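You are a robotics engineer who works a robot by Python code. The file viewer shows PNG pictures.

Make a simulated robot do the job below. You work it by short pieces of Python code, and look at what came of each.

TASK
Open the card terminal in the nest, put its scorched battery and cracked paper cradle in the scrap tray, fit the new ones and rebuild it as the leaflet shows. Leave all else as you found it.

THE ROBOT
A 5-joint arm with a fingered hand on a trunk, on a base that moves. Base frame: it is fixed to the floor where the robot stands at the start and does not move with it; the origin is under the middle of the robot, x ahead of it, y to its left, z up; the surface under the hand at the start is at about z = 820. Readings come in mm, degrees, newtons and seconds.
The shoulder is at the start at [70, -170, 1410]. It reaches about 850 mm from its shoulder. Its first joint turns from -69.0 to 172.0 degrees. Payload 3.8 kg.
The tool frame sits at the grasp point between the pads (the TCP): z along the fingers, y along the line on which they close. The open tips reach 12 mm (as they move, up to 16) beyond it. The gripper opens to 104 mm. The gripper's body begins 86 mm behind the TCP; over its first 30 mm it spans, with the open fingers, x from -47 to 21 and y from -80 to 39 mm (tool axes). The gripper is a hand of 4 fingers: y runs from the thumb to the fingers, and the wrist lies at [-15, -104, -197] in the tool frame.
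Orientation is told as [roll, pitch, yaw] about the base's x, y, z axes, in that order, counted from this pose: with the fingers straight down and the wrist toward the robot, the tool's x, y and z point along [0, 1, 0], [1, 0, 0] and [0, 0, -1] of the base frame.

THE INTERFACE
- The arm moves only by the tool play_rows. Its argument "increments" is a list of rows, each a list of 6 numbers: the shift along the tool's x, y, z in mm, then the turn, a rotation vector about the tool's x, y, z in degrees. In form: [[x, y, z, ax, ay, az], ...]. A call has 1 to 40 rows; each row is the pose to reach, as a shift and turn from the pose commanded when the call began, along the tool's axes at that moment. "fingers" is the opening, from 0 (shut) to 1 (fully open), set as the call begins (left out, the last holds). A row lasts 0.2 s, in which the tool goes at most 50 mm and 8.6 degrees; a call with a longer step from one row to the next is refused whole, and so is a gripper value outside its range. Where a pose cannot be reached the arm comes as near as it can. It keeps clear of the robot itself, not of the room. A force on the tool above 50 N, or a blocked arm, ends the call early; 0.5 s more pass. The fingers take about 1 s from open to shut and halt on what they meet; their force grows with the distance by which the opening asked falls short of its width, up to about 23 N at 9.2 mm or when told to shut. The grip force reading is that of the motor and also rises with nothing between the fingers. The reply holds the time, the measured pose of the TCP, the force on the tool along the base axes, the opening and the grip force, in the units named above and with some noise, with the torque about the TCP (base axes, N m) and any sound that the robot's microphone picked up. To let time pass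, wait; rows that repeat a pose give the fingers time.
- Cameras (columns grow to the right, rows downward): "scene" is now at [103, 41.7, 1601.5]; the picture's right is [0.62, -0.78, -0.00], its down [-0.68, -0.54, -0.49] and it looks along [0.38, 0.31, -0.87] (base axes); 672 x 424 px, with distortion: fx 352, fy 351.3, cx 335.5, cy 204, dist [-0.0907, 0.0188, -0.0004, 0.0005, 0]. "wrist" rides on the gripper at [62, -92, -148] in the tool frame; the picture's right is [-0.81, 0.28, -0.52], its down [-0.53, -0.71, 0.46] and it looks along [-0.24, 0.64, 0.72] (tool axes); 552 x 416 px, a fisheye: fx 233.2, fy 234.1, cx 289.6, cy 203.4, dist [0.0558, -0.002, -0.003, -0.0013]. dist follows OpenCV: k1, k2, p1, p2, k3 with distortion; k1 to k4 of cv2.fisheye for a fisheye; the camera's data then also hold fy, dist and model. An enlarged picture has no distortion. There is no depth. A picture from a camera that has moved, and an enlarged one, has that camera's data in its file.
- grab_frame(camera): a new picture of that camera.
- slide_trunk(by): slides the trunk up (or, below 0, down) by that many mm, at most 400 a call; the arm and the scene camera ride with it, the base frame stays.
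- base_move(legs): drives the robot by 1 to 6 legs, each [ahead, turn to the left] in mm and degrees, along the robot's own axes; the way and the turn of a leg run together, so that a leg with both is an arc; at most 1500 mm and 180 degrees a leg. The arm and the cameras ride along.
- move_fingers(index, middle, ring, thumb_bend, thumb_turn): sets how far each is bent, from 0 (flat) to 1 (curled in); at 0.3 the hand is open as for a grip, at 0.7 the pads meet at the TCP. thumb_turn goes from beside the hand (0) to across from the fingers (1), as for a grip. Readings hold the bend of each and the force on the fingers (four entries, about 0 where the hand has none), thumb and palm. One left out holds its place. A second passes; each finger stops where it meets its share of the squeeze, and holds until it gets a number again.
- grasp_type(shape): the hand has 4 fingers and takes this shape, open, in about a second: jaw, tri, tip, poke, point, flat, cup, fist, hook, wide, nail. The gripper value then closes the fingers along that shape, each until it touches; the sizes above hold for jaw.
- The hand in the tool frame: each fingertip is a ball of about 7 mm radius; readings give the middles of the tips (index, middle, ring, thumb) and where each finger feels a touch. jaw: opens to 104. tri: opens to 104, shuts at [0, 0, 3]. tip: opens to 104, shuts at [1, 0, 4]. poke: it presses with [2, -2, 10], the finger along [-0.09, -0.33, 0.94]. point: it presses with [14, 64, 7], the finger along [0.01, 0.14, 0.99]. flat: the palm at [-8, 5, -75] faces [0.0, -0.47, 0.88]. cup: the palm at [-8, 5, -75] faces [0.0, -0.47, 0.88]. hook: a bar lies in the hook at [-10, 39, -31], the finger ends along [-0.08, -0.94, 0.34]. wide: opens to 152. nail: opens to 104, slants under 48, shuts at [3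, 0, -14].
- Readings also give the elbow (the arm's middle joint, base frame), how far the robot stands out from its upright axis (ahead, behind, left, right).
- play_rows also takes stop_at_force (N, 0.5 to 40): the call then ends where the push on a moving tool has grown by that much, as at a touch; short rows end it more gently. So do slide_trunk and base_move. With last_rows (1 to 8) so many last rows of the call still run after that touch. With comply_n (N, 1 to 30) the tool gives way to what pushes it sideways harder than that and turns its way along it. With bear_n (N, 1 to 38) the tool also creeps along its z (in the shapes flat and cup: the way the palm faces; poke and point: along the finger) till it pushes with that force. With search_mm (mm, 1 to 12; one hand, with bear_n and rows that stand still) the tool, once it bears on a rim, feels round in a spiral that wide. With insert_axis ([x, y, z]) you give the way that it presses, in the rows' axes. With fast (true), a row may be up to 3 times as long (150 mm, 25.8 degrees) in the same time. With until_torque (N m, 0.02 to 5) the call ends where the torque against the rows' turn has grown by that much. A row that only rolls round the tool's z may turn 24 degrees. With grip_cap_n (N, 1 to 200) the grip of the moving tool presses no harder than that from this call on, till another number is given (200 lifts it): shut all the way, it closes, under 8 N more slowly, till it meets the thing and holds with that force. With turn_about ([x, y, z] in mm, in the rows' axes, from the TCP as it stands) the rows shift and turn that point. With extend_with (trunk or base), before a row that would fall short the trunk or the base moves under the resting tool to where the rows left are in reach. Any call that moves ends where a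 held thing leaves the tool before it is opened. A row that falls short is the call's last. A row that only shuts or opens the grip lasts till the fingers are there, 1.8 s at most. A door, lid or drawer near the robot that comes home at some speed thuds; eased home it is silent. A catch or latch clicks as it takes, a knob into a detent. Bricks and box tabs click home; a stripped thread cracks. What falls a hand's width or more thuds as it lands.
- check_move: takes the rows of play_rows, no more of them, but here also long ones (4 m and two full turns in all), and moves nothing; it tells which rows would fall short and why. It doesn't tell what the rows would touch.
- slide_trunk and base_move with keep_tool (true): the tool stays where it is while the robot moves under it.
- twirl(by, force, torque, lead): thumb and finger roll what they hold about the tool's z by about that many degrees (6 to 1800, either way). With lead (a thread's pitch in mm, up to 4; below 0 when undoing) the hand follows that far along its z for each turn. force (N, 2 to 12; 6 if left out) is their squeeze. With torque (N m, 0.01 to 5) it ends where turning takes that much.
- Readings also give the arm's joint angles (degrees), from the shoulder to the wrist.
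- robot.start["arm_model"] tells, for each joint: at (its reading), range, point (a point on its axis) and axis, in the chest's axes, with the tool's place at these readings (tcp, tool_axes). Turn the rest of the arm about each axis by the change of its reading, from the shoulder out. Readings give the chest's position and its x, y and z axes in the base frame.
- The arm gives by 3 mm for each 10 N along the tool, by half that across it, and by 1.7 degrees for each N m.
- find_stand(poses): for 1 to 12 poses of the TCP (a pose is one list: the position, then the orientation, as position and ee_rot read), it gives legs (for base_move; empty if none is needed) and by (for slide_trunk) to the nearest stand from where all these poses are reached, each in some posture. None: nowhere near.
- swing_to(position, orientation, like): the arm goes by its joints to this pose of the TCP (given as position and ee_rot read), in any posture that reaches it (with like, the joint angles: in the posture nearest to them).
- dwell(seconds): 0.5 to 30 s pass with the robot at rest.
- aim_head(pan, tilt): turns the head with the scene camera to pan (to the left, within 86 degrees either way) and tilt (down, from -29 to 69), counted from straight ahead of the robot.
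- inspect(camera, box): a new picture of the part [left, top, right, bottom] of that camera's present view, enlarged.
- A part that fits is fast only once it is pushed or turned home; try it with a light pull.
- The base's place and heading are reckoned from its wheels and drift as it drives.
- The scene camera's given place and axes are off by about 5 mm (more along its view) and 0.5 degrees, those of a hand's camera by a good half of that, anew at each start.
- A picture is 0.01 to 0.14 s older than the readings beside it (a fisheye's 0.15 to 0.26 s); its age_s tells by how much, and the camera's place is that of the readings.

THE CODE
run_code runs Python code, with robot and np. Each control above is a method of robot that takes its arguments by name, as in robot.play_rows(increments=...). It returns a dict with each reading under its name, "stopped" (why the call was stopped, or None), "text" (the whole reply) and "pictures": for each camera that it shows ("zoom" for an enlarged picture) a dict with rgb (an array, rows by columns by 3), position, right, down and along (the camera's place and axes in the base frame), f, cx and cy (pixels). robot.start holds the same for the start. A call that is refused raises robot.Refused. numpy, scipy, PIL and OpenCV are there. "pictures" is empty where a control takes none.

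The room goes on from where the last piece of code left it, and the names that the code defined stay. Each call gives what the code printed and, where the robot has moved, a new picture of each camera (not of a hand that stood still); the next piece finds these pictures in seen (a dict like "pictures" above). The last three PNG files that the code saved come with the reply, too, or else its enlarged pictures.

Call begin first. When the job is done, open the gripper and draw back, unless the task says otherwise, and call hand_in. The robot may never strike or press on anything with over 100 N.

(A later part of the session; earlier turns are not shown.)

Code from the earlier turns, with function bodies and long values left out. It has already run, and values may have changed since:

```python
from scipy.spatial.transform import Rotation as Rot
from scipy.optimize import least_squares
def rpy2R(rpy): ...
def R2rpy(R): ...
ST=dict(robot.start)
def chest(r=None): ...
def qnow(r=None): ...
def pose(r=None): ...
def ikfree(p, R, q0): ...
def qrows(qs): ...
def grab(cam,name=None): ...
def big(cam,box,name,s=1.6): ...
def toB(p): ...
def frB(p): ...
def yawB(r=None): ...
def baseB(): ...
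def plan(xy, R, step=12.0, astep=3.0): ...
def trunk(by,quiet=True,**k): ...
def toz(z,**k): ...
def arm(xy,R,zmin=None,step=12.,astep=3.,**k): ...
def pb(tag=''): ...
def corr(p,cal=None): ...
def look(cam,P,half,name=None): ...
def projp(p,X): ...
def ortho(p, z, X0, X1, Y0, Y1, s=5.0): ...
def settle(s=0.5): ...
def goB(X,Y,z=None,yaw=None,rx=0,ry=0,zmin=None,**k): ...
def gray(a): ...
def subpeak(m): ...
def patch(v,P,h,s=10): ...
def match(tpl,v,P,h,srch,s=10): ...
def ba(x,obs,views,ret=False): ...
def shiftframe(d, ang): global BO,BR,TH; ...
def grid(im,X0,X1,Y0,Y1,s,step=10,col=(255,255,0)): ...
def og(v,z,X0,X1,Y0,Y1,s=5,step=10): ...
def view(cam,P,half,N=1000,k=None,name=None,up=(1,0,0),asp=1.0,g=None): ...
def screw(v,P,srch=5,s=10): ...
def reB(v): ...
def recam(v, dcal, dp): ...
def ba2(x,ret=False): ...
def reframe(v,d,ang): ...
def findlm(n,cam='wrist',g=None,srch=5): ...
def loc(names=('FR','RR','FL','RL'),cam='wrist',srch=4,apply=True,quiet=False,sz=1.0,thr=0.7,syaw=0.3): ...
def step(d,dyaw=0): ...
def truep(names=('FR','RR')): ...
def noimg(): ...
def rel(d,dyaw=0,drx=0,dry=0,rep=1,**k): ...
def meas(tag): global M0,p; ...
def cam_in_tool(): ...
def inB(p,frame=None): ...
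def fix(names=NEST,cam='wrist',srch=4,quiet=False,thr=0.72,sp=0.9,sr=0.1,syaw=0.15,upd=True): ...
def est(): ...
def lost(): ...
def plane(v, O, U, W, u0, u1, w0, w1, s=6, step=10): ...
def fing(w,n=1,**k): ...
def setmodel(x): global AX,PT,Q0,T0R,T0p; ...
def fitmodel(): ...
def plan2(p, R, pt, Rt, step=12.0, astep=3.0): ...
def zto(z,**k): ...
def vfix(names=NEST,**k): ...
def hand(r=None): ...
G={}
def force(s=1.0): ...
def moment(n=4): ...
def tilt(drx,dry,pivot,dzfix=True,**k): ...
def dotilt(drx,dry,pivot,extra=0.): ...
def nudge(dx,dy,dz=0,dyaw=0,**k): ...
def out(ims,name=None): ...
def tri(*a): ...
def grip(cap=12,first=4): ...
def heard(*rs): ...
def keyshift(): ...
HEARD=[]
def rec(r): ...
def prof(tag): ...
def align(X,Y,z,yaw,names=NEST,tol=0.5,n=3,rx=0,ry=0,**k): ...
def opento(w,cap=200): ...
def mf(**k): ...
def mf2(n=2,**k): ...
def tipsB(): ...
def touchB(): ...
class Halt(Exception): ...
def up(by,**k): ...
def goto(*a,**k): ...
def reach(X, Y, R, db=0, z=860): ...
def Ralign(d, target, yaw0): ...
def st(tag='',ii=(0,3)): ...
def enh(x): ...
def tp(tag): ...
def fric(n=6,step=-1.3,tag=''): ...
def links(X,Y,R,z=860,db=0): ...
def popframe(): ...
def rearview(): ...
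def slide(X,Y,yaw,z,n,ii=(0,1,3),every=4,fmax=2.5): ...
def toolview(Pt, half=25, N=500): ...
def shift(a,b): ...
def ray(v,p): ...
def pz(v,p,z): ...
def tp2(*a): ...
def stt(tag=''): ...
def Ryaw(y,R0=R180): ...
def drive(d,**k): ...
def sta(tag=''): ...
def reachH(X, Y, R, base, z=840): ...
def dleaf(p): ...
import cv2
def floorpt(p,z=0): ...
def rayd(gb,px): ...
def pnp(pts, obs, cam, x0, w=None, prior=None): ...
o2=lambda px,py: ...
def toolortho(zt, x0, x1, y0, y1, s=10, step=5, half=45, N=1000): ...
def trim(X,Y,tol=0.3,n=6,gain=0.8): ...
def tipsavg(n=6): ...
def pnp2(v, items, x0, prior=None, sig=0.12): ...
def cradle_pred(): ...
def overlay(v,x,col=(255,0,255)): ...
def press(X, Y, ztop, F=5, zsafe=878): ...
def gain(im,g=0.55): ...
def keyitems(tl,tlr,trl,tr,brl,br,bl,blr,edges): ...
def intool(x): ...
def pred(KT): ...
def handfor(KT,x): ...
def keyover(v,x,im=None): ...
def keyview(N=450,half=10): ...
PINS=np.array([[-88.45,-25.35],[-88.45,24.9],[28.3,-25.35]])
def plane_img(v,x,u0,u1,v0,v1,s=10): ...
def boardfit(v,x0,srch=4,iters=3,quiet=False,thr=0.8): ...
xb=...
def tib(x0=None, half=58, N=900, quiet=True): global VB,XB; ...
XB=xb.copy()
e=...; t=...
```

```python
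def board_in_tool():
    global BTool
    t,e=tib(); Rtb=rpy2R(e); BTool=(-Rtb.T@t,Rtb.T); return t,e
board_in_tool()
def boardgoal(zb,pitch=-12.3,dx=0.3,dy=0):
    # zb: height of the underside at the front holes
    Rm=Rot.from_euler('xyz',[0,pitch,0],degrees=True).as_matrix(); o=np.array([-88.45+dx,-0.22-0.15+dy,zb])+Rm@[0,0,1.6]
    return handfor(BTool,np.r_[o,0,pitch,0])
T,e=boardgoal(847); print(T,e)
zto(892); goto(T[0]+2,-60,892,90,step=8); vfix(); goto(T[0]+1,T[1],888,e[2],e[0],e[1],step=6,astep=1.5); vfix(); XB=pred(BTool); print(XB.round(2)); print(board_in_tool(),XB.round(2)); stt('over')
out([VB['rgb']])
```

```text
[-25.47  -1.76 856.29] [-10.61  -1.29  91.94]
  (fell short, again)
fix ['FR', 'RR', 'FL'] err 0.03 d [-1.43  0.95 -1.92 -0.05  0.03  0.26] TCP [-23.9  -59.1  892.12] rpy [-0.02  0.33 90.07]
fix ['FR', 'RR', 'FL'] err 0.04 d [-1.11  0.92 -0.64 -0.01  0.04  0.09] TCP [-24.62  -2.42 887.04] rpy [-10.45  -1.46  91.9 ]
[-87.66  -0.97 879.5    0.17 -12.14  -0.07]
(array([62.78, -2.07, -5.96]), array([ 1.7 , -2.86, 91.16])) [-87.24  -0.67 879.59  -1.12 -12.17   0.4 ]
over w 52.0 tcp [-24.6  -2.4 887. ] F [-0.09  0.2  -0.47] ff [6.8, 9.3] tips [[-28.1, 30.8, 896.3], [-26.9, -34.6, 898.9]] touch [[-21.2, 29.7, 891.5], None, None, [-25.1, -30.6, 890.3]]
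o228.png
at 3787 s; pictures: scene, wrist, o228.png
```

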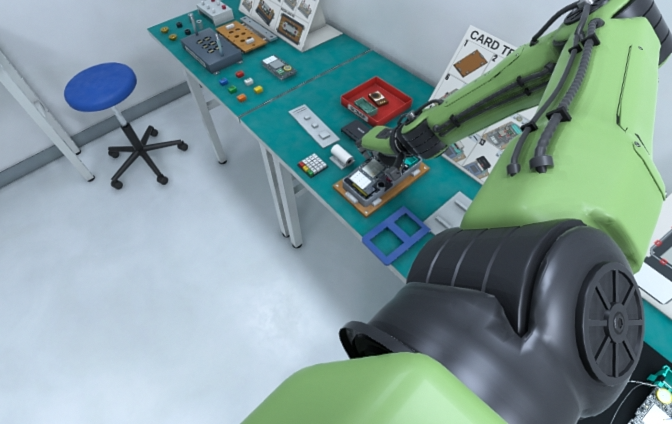

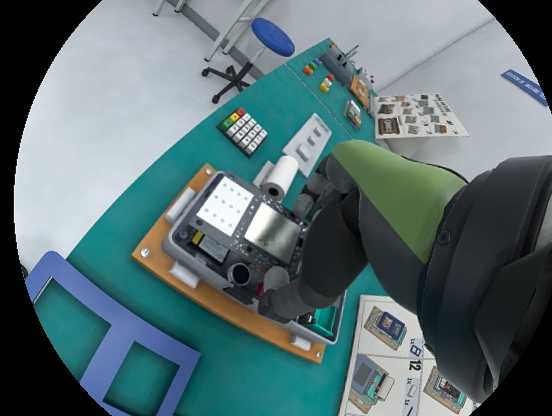

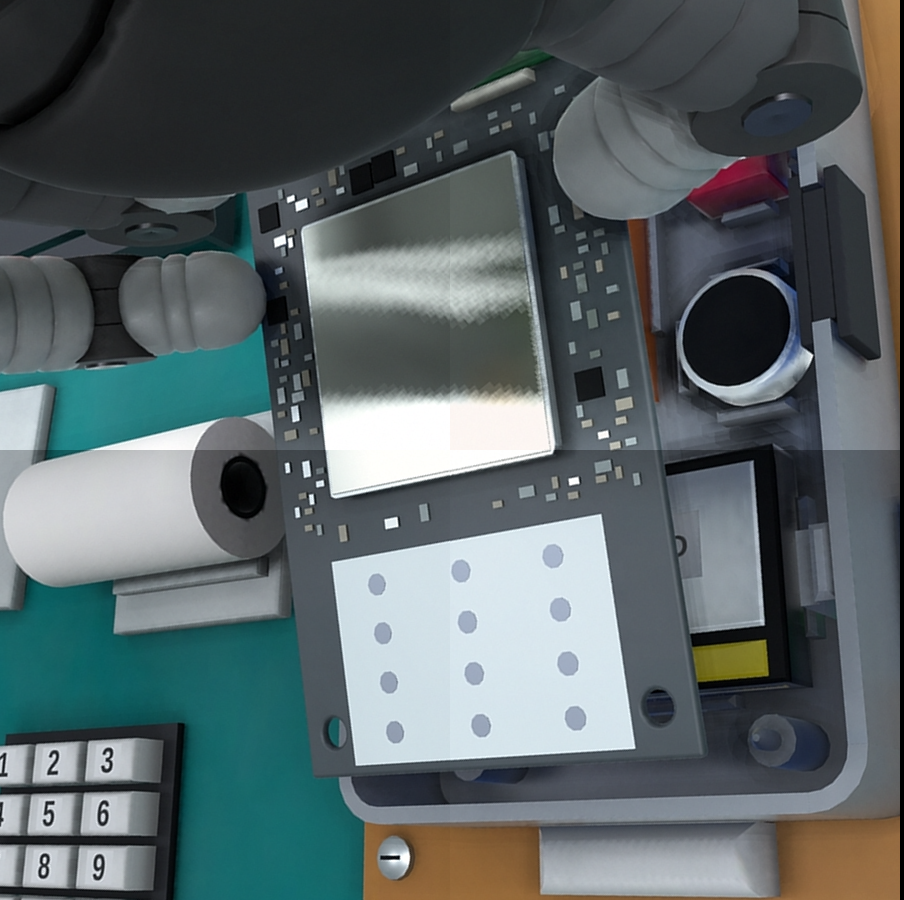

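```python
T,e=boardgoal(860,dx=0.8); print(T,e)
goto(T[0],T[1],T[2]+4,e[2],e[0],e[1],step=6,astep=1.5); vfix(); XB=pred(BTool); board_in_tool(); print(XB.round(2))
def holes():
    Rm=Rot.from_euler('xyz',XB[3:],degrees=True).as_matrix(); return (XB[:3]+np.array([[0,-24.9,-1.6],[0,25.2,-1.6]])@Rm.T).round(2).tolist()
def trimboard(dx=0.4,dy=0,tol=0.3,n=5):
    global XB
    for i in range(n):
        h=np.array(holes()); d=PINS[:2].mean(0)+[dx,dy]-h[:,:2].mean(0); da=-XB[5]
        if np.abs(d).max()<tol and abs(da)<0.25: break
        da=da if abs(da)>0.2 else 0
        nudge(d[0]*0.75,d[1]*0.75+np.radians(da)*62,0,da); vfix(quiet=True); XB=pred(BTool); board_in_tool()
    print('holes',holes(),'rpy',XB[3:].round(2),'tcp',est()[0].round(1),'steps',i)
trimboard(0.7)
r=up(853-np.array(holes())[:,2].min(),stop_at_force=1.5); vfix(); XB=pred(BTool); board_in_tool(); trimboard(0.3); stt('above')
va=view('wrist',[-89,-25,851],10,600); vb=view('wrist',[-89,25,851],10,600); out([gain(va['rgb'],0.7),gain(vb['rgb'],0.7)])
```

```text
[-25.39  -2.44 869.11] [-10.61  -2.55  91.75]
fix ['FR', 'RR', 'FL'] err 0.03 d [-0.7   1.43  0.4   0.08  0.09 -0.  ] TCP [-25.65  -2.77 872.85] rpy [-10.78  -2.52  91.9 ]
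[-88.21  -0.8  865.09  -0.03 -12.48   0.11]
holes [[-87.95, -25.15, 864.29], [-88.07, 24.95, 864.16]] rpy [ -0.15 -12.35   0.17] tcp [-25.8  -2.2 873.4] steps 2
fix ['FR', 'RR', 'FL'] err 0.03 d [-0.11  0.21 -0.61 -0.06 -0.05  0.01] TCP [-25.59  -1.76 862.43] rpy [-10.74  -2.5   91.9 ]
holes [[-88.16, -25.4, 852.75], [-88.25, 24.7, 852.72]] rpy [ -0.03 -12.44   0.11] tcp [-26.   -2.5 862. ] steps 1
above w 52.0 tcp [-26.   -2.5 862. ] F [-0.15 -0.17 -0.34] ff [6.9, 9.2] tips [[-29.5, 30.5, 871.9], [-28.3, -34.9, 873.3]] touch [[-22.7, 29.3, 867.2], None, None, [-26.3, -31.1, 866.1]]
o229.png
at 3795 s; pictures: scene, wrist, o229.png
```

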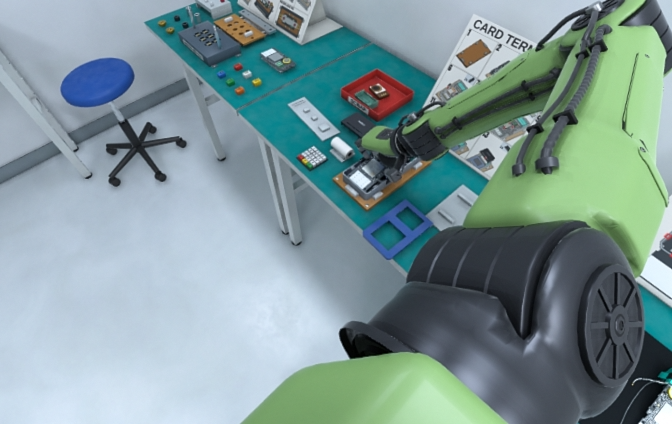

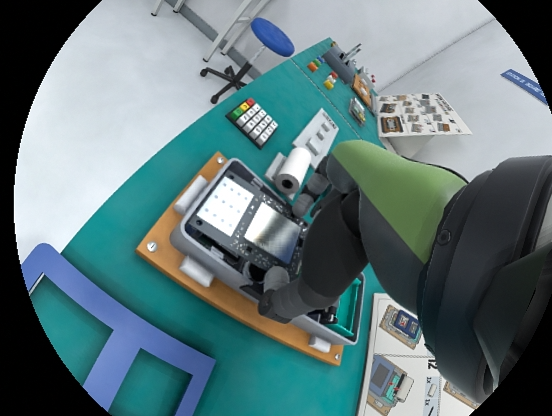

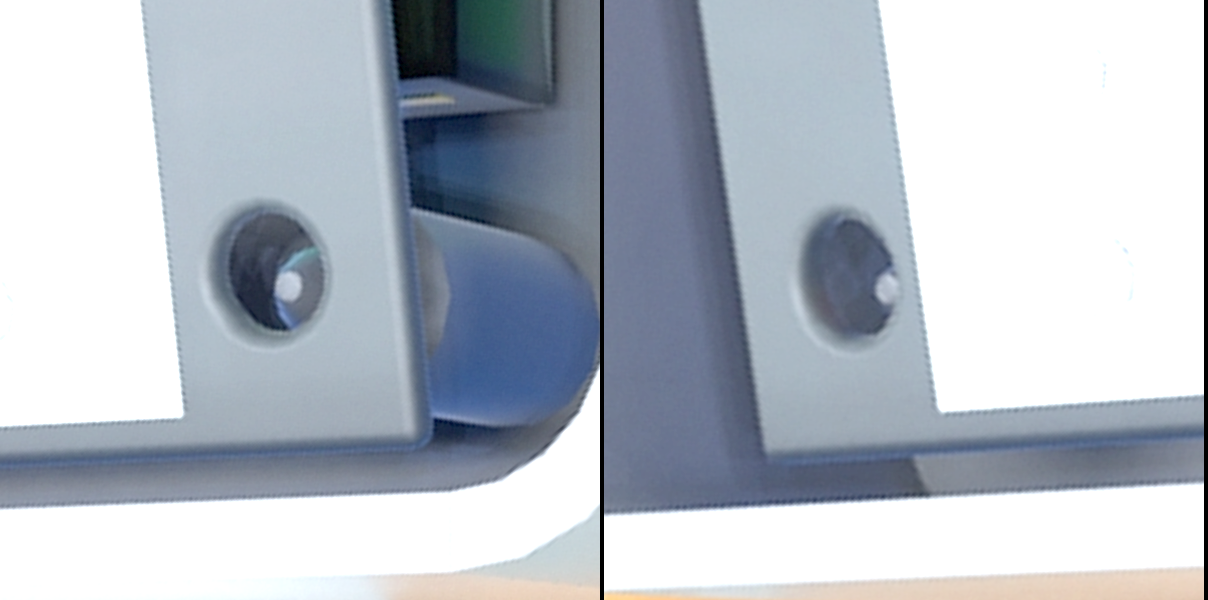

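```python
ims=[]
for i in range(2):
    r=up(-2,stop_at_force=1.5); vfix(quiet=True); XB=pred(BTool); t,e=board_in_tool(); print(holes(),XB[3:].round(2),est()[0].round(1),force(0.6),t.round(2),e)
    ims+=[gain(view('wrist',[-89,-25,851],7,420)['rgb'],0.7),gain(view('wrist',[-89,25,851],7,420)['rgb'],0.7)]
    if r['stopped']: break
out(ims)
```

```text
[[-87.8, -25.37, 851.41], [-87.89, 24.73, 851.36]] [ -0.05 -12.42   0.11] [-25.6  -2.5 860.7] [-0.38  0.17 -0.52] [62.76 -2.12 -5.89] [ 1.71 -2.84 91.22]
[[-87.53, -25.67, 850.79], [-87.63, 24.43, 850.71]] [ -0.1  -11.62   0.14] [-25.2  -2.7 859.1] [-0.27  0.31 -0.47] [62.83 -2.08 -5.98] [ 0.93 -2.84 91.25]
o230.png
at 3799 s; pictures: scene, wrist, o230.png
```

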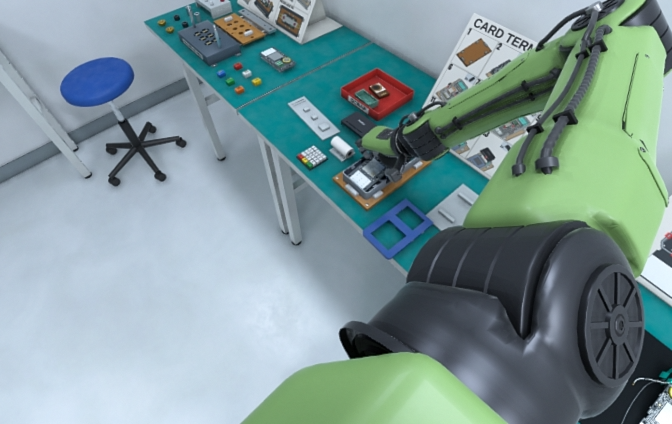

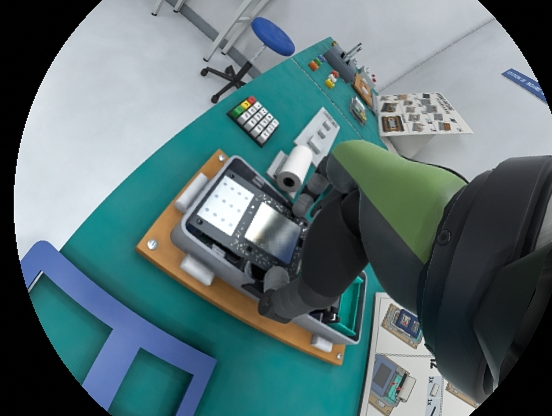

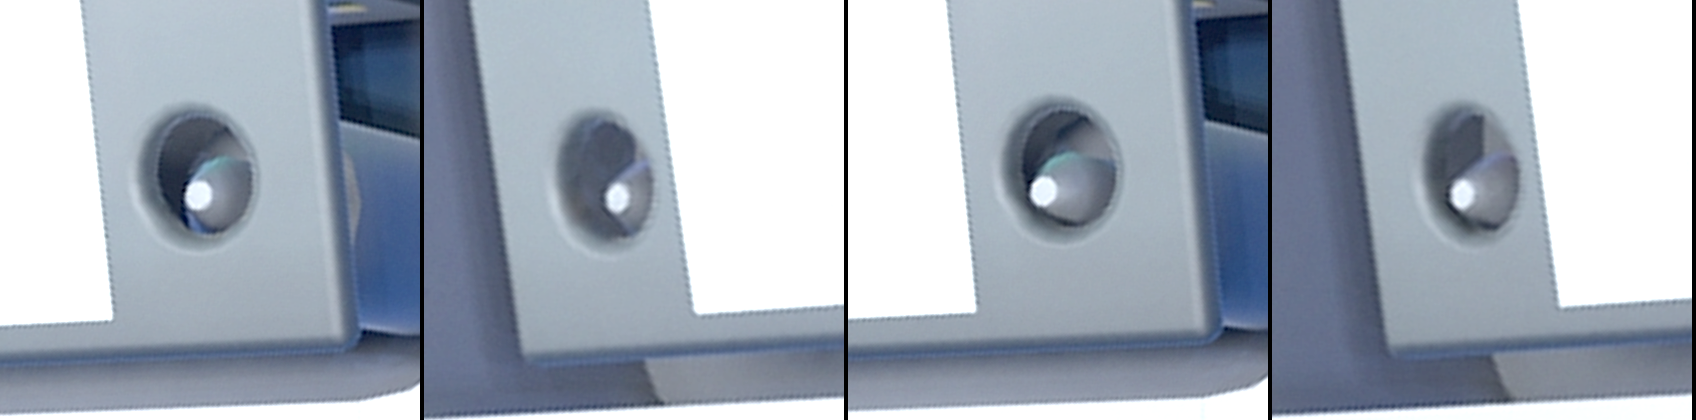

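```python
ims=[]
nudge(-0.8,0.7); vfix(quiet=True); XB=pred(BTool); t,e=board_in_tool(); print(holes(),XB[3:].round(2),est()[0].round(1),force(0.6),t.round(2),e)
ims+=[gain(view('wrist',[-89,-25,851],7,420)['rgb'],0.7),gain(view('wrist',[-89,25,851],7,420)['rgb'],0.7)]
r=up(-1.8,stop_at_force=1.5); vfix(quiet=True); XB=pred(BTool); t,e=board_in_tool(); print(holes(),XB[3:].round(2),est()[0].round(1),force(0.6),t.round(2),e)
ims+=[gain(view('wrist',[-89,-25,851],7,420)['rgb'],0.7),gain(view('wrist',[-89,25,851],7,420)['rgb'],0.7)]
out(ims)
```

```text
[[-88.94, -25.3, 849.7], [-89.02, 24.8, 849.6]] [ -0.12 -12.21   0.12] [-26.7  -2.4 858.7] [-0.46 -0.14 -0.45] [62.78 -2.12 -5.91] [ 1.51 -2.84 91.24]
[[-88.87, -25.24, 849.31], [-88.96, 24.86, 849.32]] [  0.02 -10.51   0.1 ] [-26.3  -2.4 856.5] [ 0.11 -0.1  -0.24] [62.9  -2.13 -5.98] [-0.24 -2.78 91.31]
o231.png
at 3802 s; pictures: scene, wrist, o231.png
```

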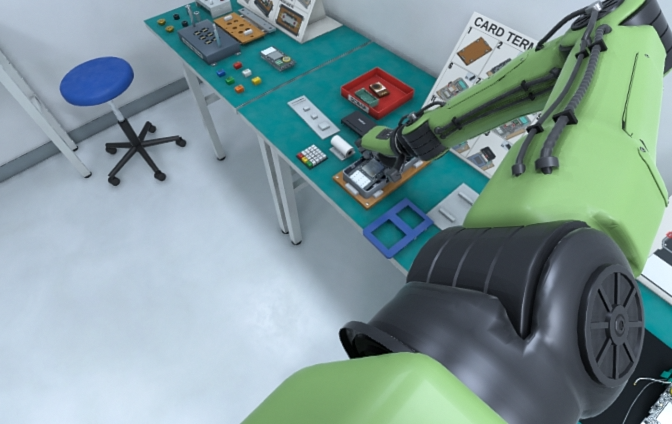

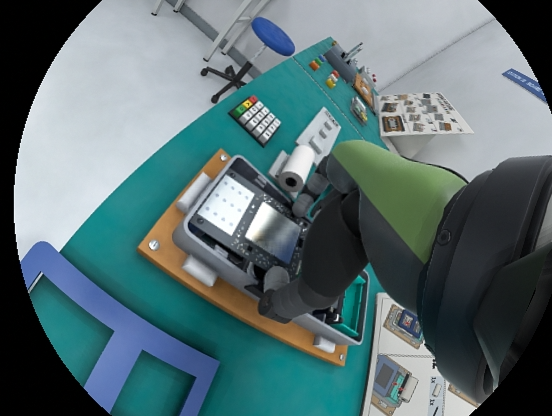

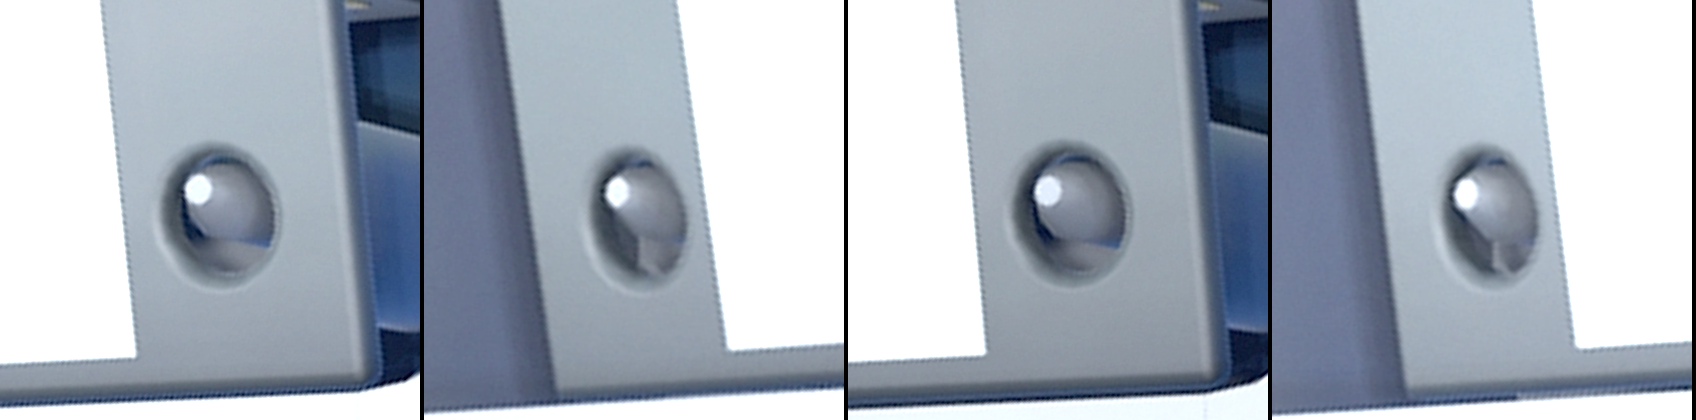

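```python
def look():
    global XB
    vfix(quiet=True); XB=pred(BTool); t,e=board_in_tool(); print(holes(),XB[3:].round(2),est()[0].round(1),force(0.6),t.round(2),e)
    return [gain(view('wrist',[-89,-25,851],7,420)['rgb'],0.7),gain(view('wrist',[-89,25,851],7,420)['rgb'],0.7)]
nudge(0.5,0.1); ims=look(); out(ims); stt('x')
```

```text
[[-87.74, -24.74, 847.77], [-87.82, 25.36, 847.65]] [ -0.14 -11.94   0.13] [-25.4  -1.8 856.5] [-0.36  0.45 -0.73] [62.81 -2.14 -5.92] [ 1.17 -2.91 91.26]
o232.png
x w 52.1 tcp [-25.4  -1.8 856.5] F [-0.42  0.06 -0.39] ff [7.0, 9.6] tips [[-29.0, 31.2, 866.3], [-27.8, -34.3, 867.8]] touch [[-22.4, 30.2, 862.1], None, None, [-26.3, -30.1, 860.4]]
at 3805 s; pictures: scene, wrist, o232.png
```

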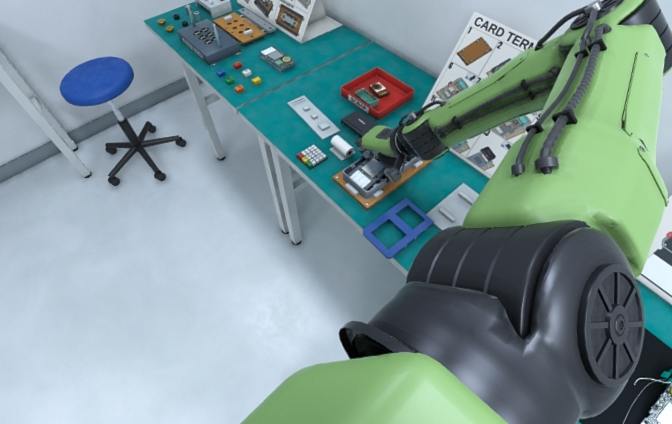

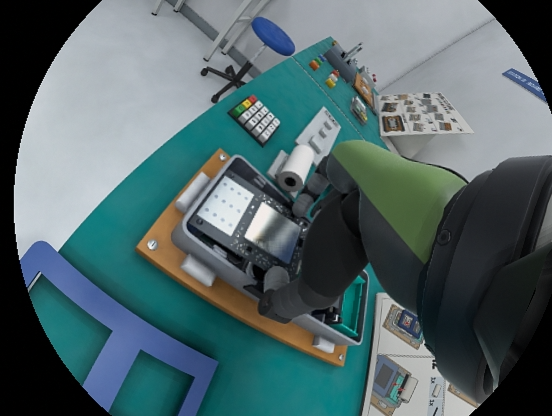

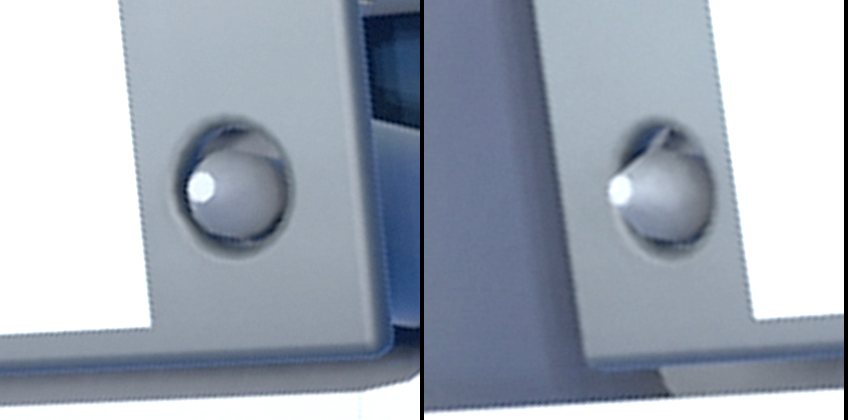

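```python
r=up(-1.0,stop_at_force=1.2); ims=look(); n=len(HEARD)
opento(56); stt('open'); print(HEARD[n:])
XB=np.array([-88.45,-0.3,847.8,0,0,0.]); r=tib(quiet=False); out([VB['rgb']])
```

```text
[[-87.68, -24.79, 847.83], [-87.81, 25.31, 847.75]] [ -0.09 -10.81   0.17] [-25.1  -1.8 855.3] [-0.42 -0.3  -0.5 ] [62.92 -2.13 -5.96] [ 0.11 -2.82 91.27]
open w 55.9 tcp [-25.1  -1.8 855.3] F [0.34 1.8  4.2 ] ff [0.1, 3.9] tips [[-28.0, 32.1, 864.4], [-25.0, -37.3, 863.2]] touch [None, None, None, [-27.8, -40.1, 855.6]]
[]
board [-86.58  -2.54 847.76  -0.09  -0.24   0.03] n 29 rms 0.043
o233.png
at 3809 s; pictures: scene, wrist, o233.png
```

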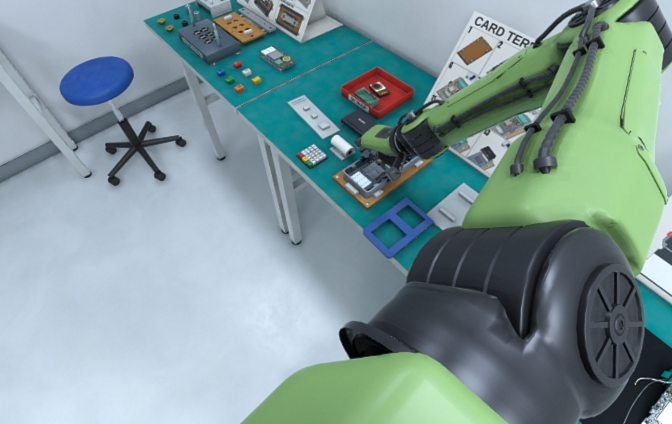

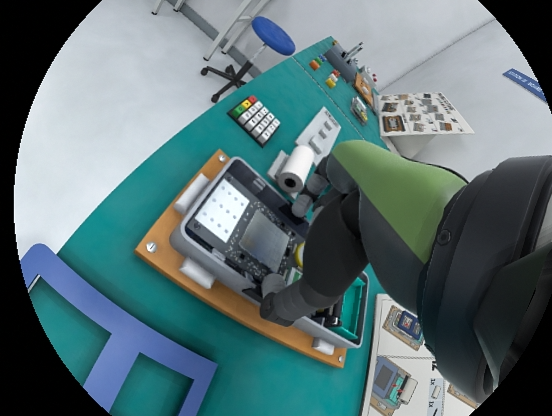

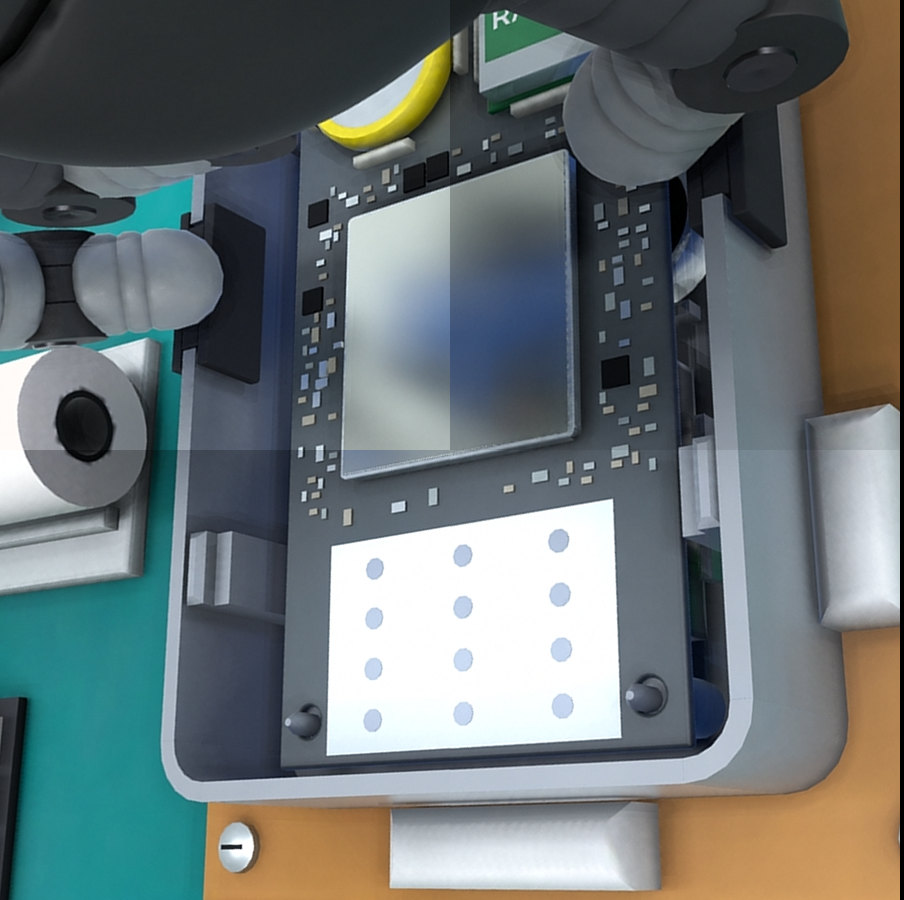

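```python
up(12); up(25); opento(75); goto(10,55,895,90); vfix(); vfix()
XB=np.array([-88.45,-0.3,847.8,0,0,0.]); r=tib(quiet=False)
vw=view('wrist',[-20,0,848],85,1400,k=4)
out([og(vw,847.8,-102,45,-48,48,8,10)])
```

```text
fix ['FR', 'RR', 'FL'] err 0.03 d [-0.48  1.49 -1.76  0.03  0.01 -0.06] TCP [  9.22  56.38 895.29] rpy [-0.19 -0.25 89.75]
fix ['FR', 'RR', 'FL'] err 0.03 d [-0.57  1.26 -1.56  0.02  0.01 -0.06] TCP [  9.17  56.28 895.2 ] rpy [-0.17 -0.23 89.74]
board [-87.86  -1.19 847.85   0.18   0.19   0.03] n 29 rms 0.035
o234.png
at 3816 s; pictures: scene, wrist, o234.png
```

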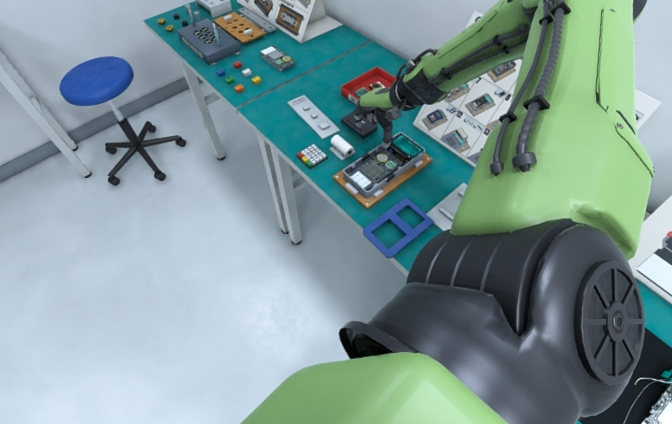

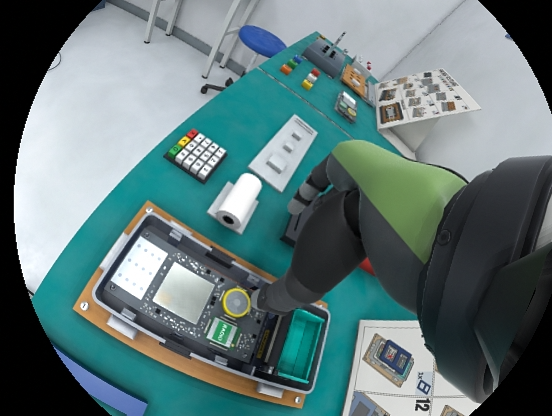

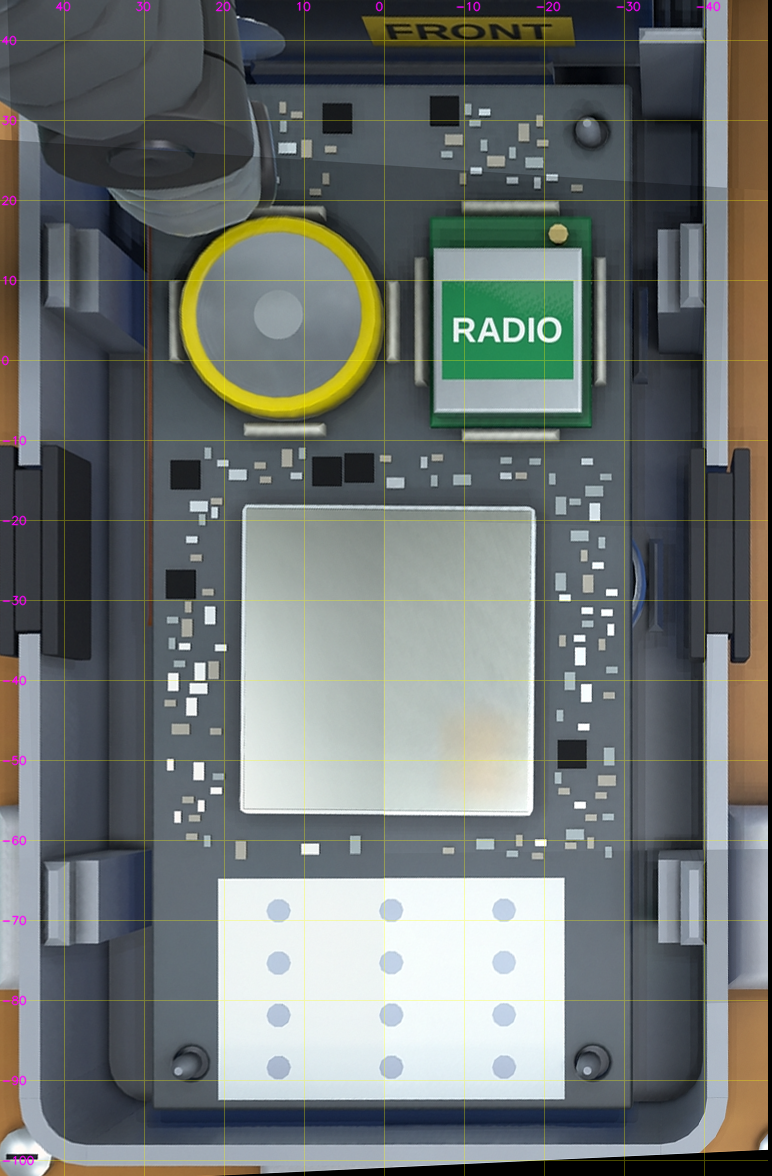

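```python
rec(robot.grasp_type(shape='poke')); settle(1); print(ST['fingertips'][0])
h=press(-33,-1,851); zto(890); noimg(); print(G['frame_rest'])
```

```text
[2.8, -1.1, 3.1]
trim [-29.43   0.52 877.88] [ 0.09  0.12 90.26] steps 1
t 3826.0 pos [507.6, 178.5, 860.5] rot [0.4, 0.0, 97.5] F [0.4, -0.1, 3.2] w 0.0 h 1274.4 q [-53.4, 100.5, 96.8, -9.0, 103.5] stop the force on the tool changed by as much as was asked; the commanded pose is now the measured one
pressed at z 852.3 F [-0.42 -0.41  4.26] touch [array([-34.1,   3.5, 851.9]), None, None, None] heard []
(array([  61.16, -267.76,  837.76]), array([[-1.  ,  0.  , -0.  ],
       [ 0.  ,  1.  ,  0.01],
       [ 0.  ,  0.01, -1.  ]]))
at 3828 s; pictures: scene, wrist, a.png
```

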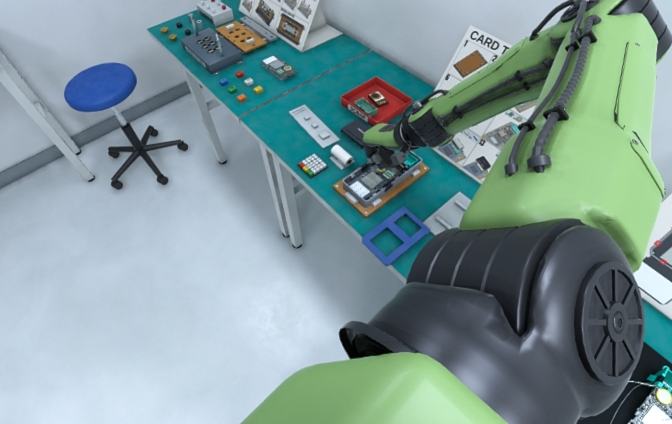

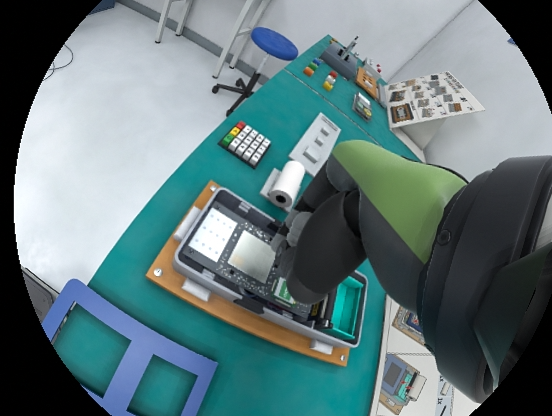

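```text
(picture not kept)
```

```python
rec(robot.grasp_type(shape='tri')); opento(100); goto(20,50,900,90); vfix(); vfix()
vw=view('wrist',[-30,0,856],82,1400,k=4); SEATV=vw
out([og(vw,857.0,-102,45,-48,48,9,5)])
```

```text
fix ['FR', 'RR', 'FL'] err 0.06 d [ 0.2   0.59 -0.65 -0.05 -0.06  0.03] TCP [ 20.27  50.01 897.65] rpy [ 0.01  0.11 90.27]
fix ['FR', 'RR', 'FL'] err 0.04 d [ 0.05  0.34 -0.38 -0.04 -0.05  0.02] TCP [ 20.22  49.87 897.65] rpy [ 0.02  0.11 90.28]
o235.png
at 3833 s; pictures: scene, wrist, o235.png
```

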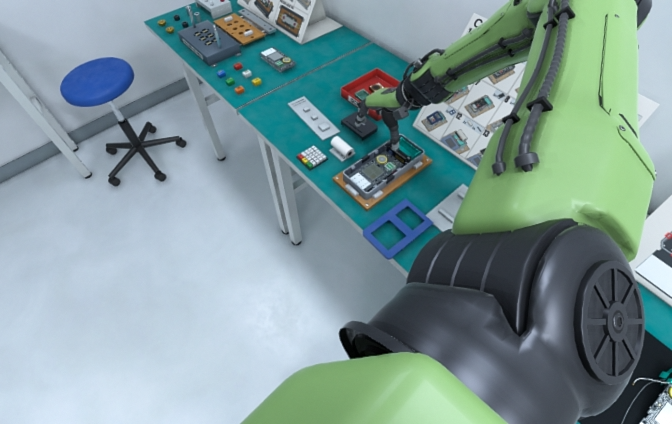

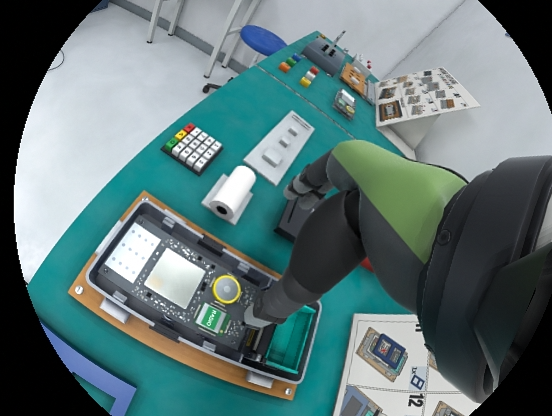

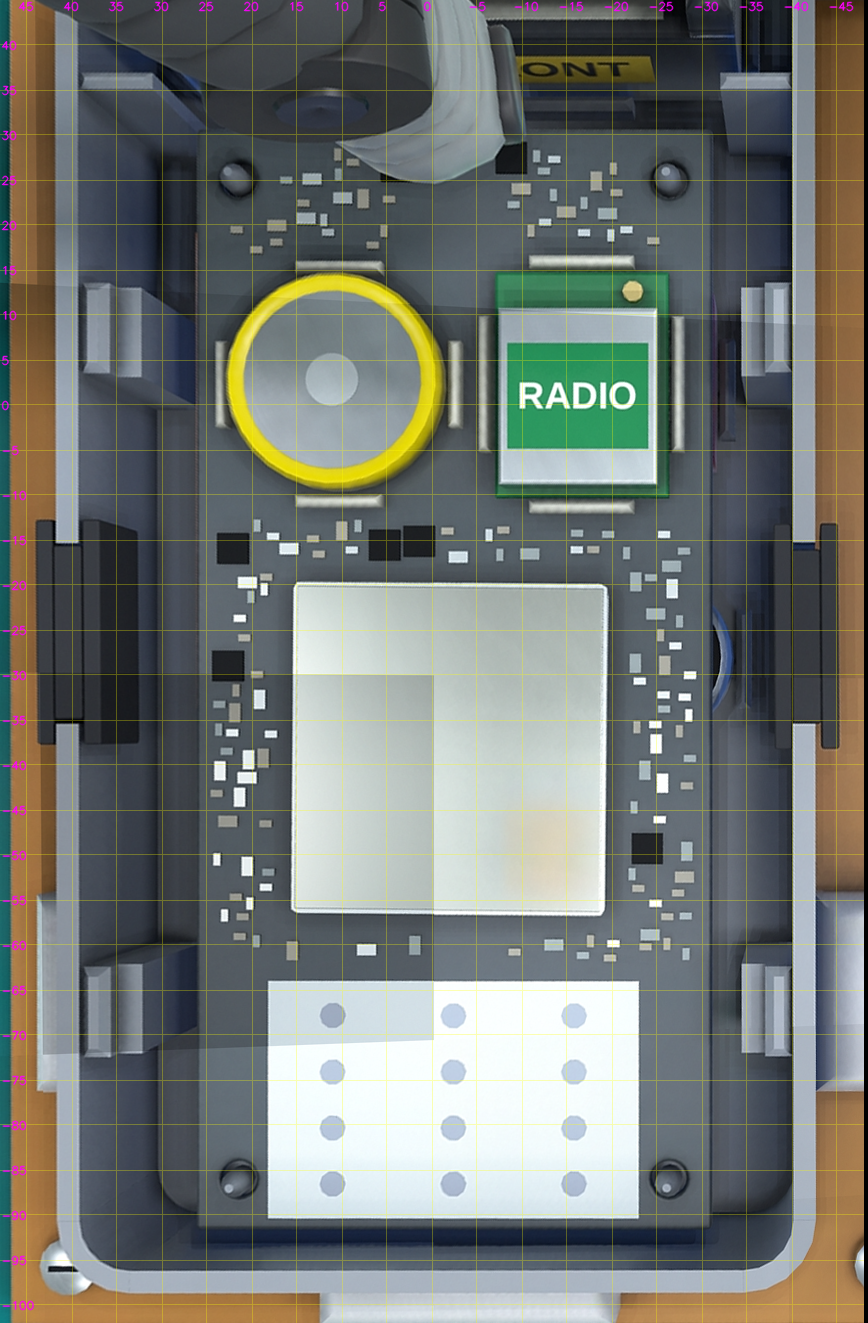

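```python
print(reach(61,-268,rpy2R([0,-0.7,90]),0,838),reach(61,-268,rpy2R([0,-0.7,90]),0,880))
opento(88); goto(55,-120,895,90); vfix(); goto(61,-255,880,90); vfix(); print(est(),ST['chest position'])
vw=view('wrist',[30,-268,836],65,1300); FV=vw
out([og(vw,836.8,-28,90,-312,-224,9,5)])
```

```text
(array([-51.,  55.,  65.,  22.,  58.]), 1422, True) (array([-51.,  55.,  65.,  22.,  58.]), 1464, True)
fix ['FR'] err 0.00 d [ 0.14  0.36  0.2   0.02 -0.   -0.03] TCP [  56.34 -118.16  894.61] rpy [-0.09  0.07 89.92]
fix ['FR'] err 0.01 d [ 0.96 -0.05 -0.59 -0.04 -0.05 -0.13] TCP [  60.75 -256.76  879.71] rpy [-0.1  -0.15 89.53]
(array([  60.75, -256.76,  879.71]), array([[-1.  ,  0.01,  0.  ],
       [ 0.01,  1.  ,  0.  ],
       [-0.  ,  0.  , -1.  ]])) [106.5, -320.4, 1456.1]
o236.png
at 3846 s; pictures: scene, wrist, o236.png
```

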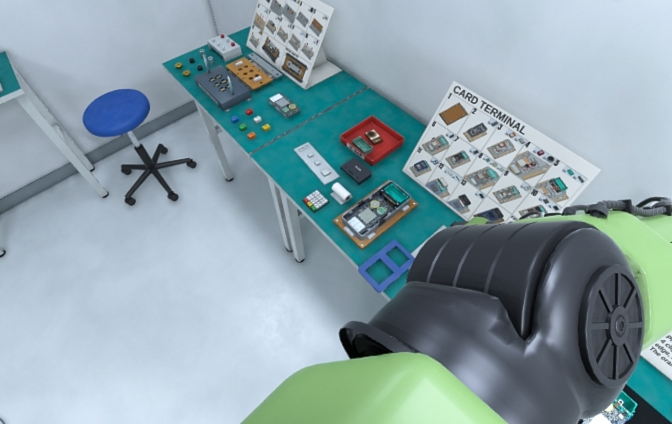

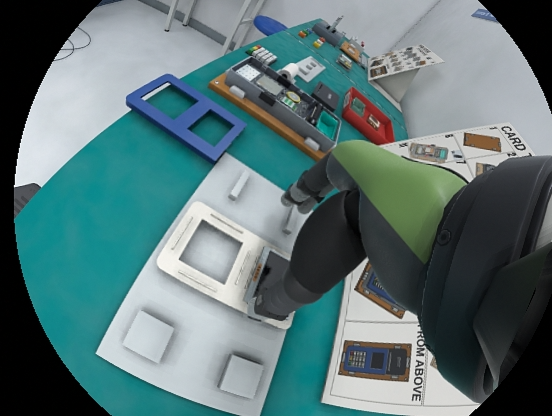

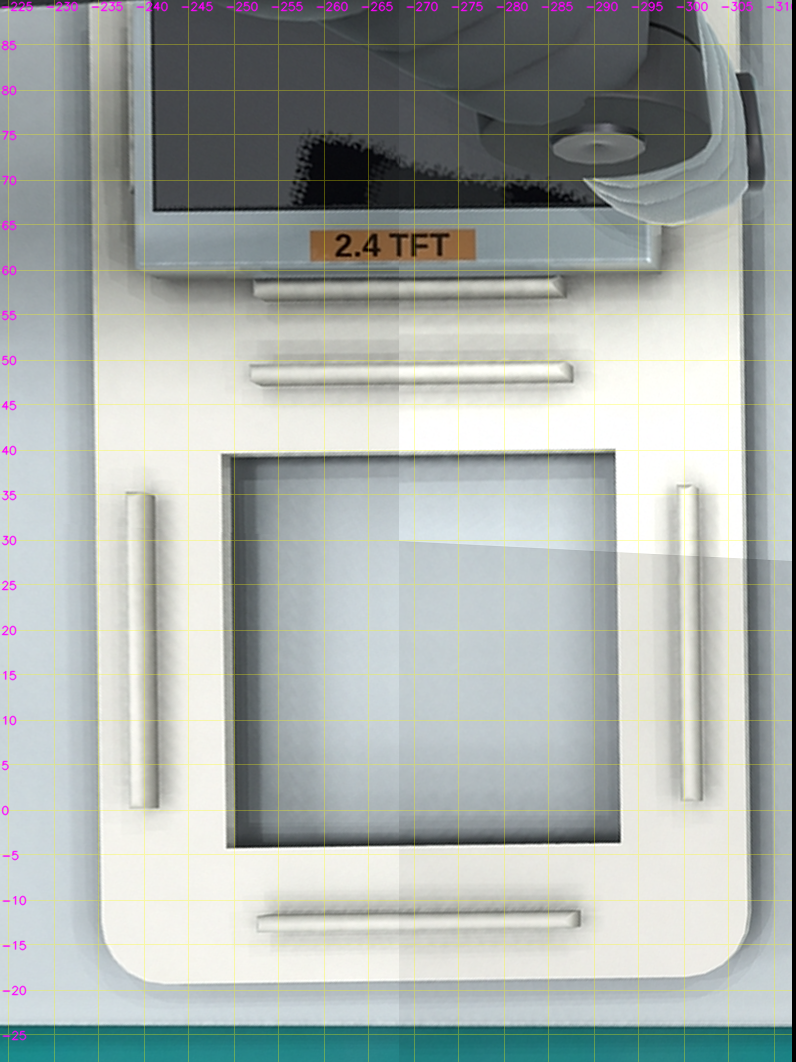

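```python
from scipy.ndimage import map_coordinates, gaussian_filter1d
def edgeobs(v,x,edges,srch,gray=None):
    # edges: (point a, point b, outward normal, sign) in the object's frame; sign +1: brighter inside
    Rm=Rot.from_euler('xyz',x[3:],degrees=True).as_matrix(); g=cv2.cvtColor(v['rgb'],cv2.COLOR_RGB2GRAY).astype(float) if gray is None else gray
    ts=np.arange(-srch,srch+1e-6,0.04); obs=[]
    for k,(a,b,n,sg) in enumerate(edges):
        a,b,n=map(np.array,(a,b,n)); L=np.linalg.norm(b-a); d=(b-a)/L
        for s in np.linspace(0,L,max(3,int(L/3))):
            P=a+s*d+ts[:,None,None]*n+np.linspace(-1,1,7)[None,:,None]*d
            uv=projp(v,x[:3]+P@Rm.T)
            if uv.min()<2 or uv[...,0].max()>g.shape[1]-2 or uv[...,1].max()>g.shape[0]-2: continue
            pr=map_coordinates(g,[uv[...,1],uv[...,0]],order=1).mean(1); gr=-sg*gaussian_filter1d(pr,2.5,order=1) if sg else np.abs(gaussian_filter1d(pr,2.5,order=1))
            i=int(np.argmax(gr))
            if 0<i<len(ts)-1 and gr[i]>1.0: obs.append((k,a+s*d,ts[i]+0.04*(gr[i+1]-gr[i-1])/(2*(2*gr[i]-gr[i+1]-gr[i-1])),gr[i]))
    return obs
def edgefit(v,x0,edges,srch=(3,1.2,0.5),prior=(9,9,9,20,20,20),quiet=False):
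    x=np.array(x0,float); cam=np.array(v['position'])
    for sr in srch:
        ob=edgeobs(v,x,edges,sr); Rm=Rot.from_euler('xyz',x[3:],degrees=True).as_matrix()
        M=np.array([o[1] for o in ob]); N=np.array([edges[o[0]][2] for o in ob],float); Dd=np.array([np.subtract(edges[o[0]][1],edges[o[0]][0]) for o in ob],float); Dd/=np.linalg.norm(Dd,axis=1)[:,None]
        D=x[:3]+(M+N*np.array([o[2] for o in ob])[:,None])@Rm.T-cam; D/=np.linalg.norm(D,axis=1)[:,None]
        def res(y):
            Q=Rot.from_euler('xyz',y[3:],degrees=True).as_matrix(); nn=np.cross(D,Dd@Q.T); nn/=np.linalg.norm(nn,axis=1)[:,None]
            return np.r_[((y[:3]+M@Q.T-cam)*nn).sum(1)/0.05,(y-np.array(x0))/np.array(prior)]
        r=least_squares(res,x,loss='cauchy',f_scale=2+sr*2); x=r.x
    e=np.abs(r.fun[:-6])*.05
    if not quiet: print('edgefit',x.round(2),'inliers %d/%d'%((e<0.15).sum(),len(e)),'med %.3f'%np.median(e))
    return x
# frame: origin at the window's middle, top face
FE=[([21.9,-19,0],[21.9,19,0],[-1,0,0],1),([-21.9,-19,0],[-21.9,19,0],[1,0,0],1),([-19,21.9,0],[19,21.9,0],[0,-1,0],1),([-19,-21.9,0],[19,-21.9,0],[0,1,0],1),
    ([-37,-26,0],[-37,26,0],[-1,0,0],1),([-28,36,0],[22,36,0],[0,1,0],1)]
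F0=edgefit(FV,[17.95,-270.7,836.8,0,0,0.75],FE[:4],prior=(9,9,9,0.01,0.01,9))
ob=edgeobs(FV,F0,FE,1.0)
for k in range(len(FE)): print(k,np.round([np.median([o[2] for o in ob if o[0]==k]),np.std([o[2] for o in ob if o[0]==k])],2))
```

```text
edgefit [  17.84 -270.43  835.84    0.01    0.      0.74] inliers 48/48 med 0.085
0 [0.09 0.01]
1 [0.08 0.01]
2 [-0.16  0.49]
3 [-0.09  0.01]
4 [-0.1   0.01]
5 [0.13 0.01]
at 3846 s; pictures: none, as the robot has not moved
```

```python
FE=[([21.83,-19,0],[21.83,19,0],[-1,0,0],1),([-21.83,-19,0],[-21.83,19,0],[1,0,0],1),([-19,21.92,0],[19,21.92,0],[0,-1,0],1),([-19,-21.92,0],[19,-21.92,0],[0,1,0],1),
    ([-36.8,-26,0],[-36.8,26,0],[-1,0,0],1),([-28,36,0],[22,36,0],[0,1,0],1)]
def rel(v,x):
    tp,tR=cam_in_tool(); Rt=v['camR']@tR.T; pt=v['position']-Rt@tp; Rb=Rot.from_euler('xyz',x[3:],degrees=True).as_matrix()
    return Rb.T@(pt-x[:3]),R2rpy(Rb.T@Rt)
def tif(srch=(3,1.2,0.5),quiet=True):
    global XF,VF,FTool
    VF=view('wrist',XF[:3]+Rot.from_euler('xyz',XF[3:],degrees=True).apply([-3,0,0]),50,1000); XF=edgefit(VF,XF,FE,srch,quiet=quiet)
    t,e=rel(VF,XF); Rtb=rpy2R(e); FTool=(-Rtb.T@t,Rtb.T); return t,e
XF=F0.copy(); opento(82); goto(62.4,-270.8,856,90.7,0,-0.7); vfix()
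for i in range(6):
    t,e=tif(quiet=False); print(t.round(2),e); d=np.array([44.5,-0.9])-t[:2]
    if abs(d[0])<0.8 and abs(d[1])<0.5: break
    nudge(d[0]*0.75,d[1]*0.75); settle()
up(6-t[2],stop_at_force=2); settle(); t,e=tif(quiet=False); print(t.round(2),e,ST['fingertips']); out([VF['rgb']])
```

```text
fix: nothing found
edgefit [  16.93 -270.45  835.78    0.37    0.21    0.92] inliers 81/81 med 0.042
[45.64  0.39 20.76] [-0.24 -0.54 90.13]
edgefit [  17.34 -269.68  835.89    0.26    0.22    0.91] inliers 81/81 med 0.032
[44.38 -0.21 20.64] [-0.16 -0.52 90.19]
edgefit [  17.26 -269.7   835.82    0.27    0.17    0.89] inliers 81/81 med 0.038
[44.48 -0.17 20.68] [-0.11 -0.51 90.21]
edgefit [  16.66 -271.86  835.57    0.25    0.13    0.84] inliers 81/81 med 0.032
[45.62 -0.68 20.27] [ 0.02 -0.58 90.29]
edgefit [  16.59 -270.04  835.3     0.22    0.1     0.83] inliers 81/81 med 0.033
[44.41 -0.9  19.98] [-0.02 -0.53 90.25]
edgefit [  17.64 -270.57  836.23    0.2     0.17    0.87] inliers 81/81 med 0.037
[44.11 -1.46  6.84] [-0.26 -0.64 90.11] [[8.2, 48.0, 4.1], [-8.8, 47.9, 4.9], [-25.3, -7.9, -54.7], [0.2, -47.4, 2.9]]
o237.png
at 3857 s; pictures: scene, wrist, o237.png
```

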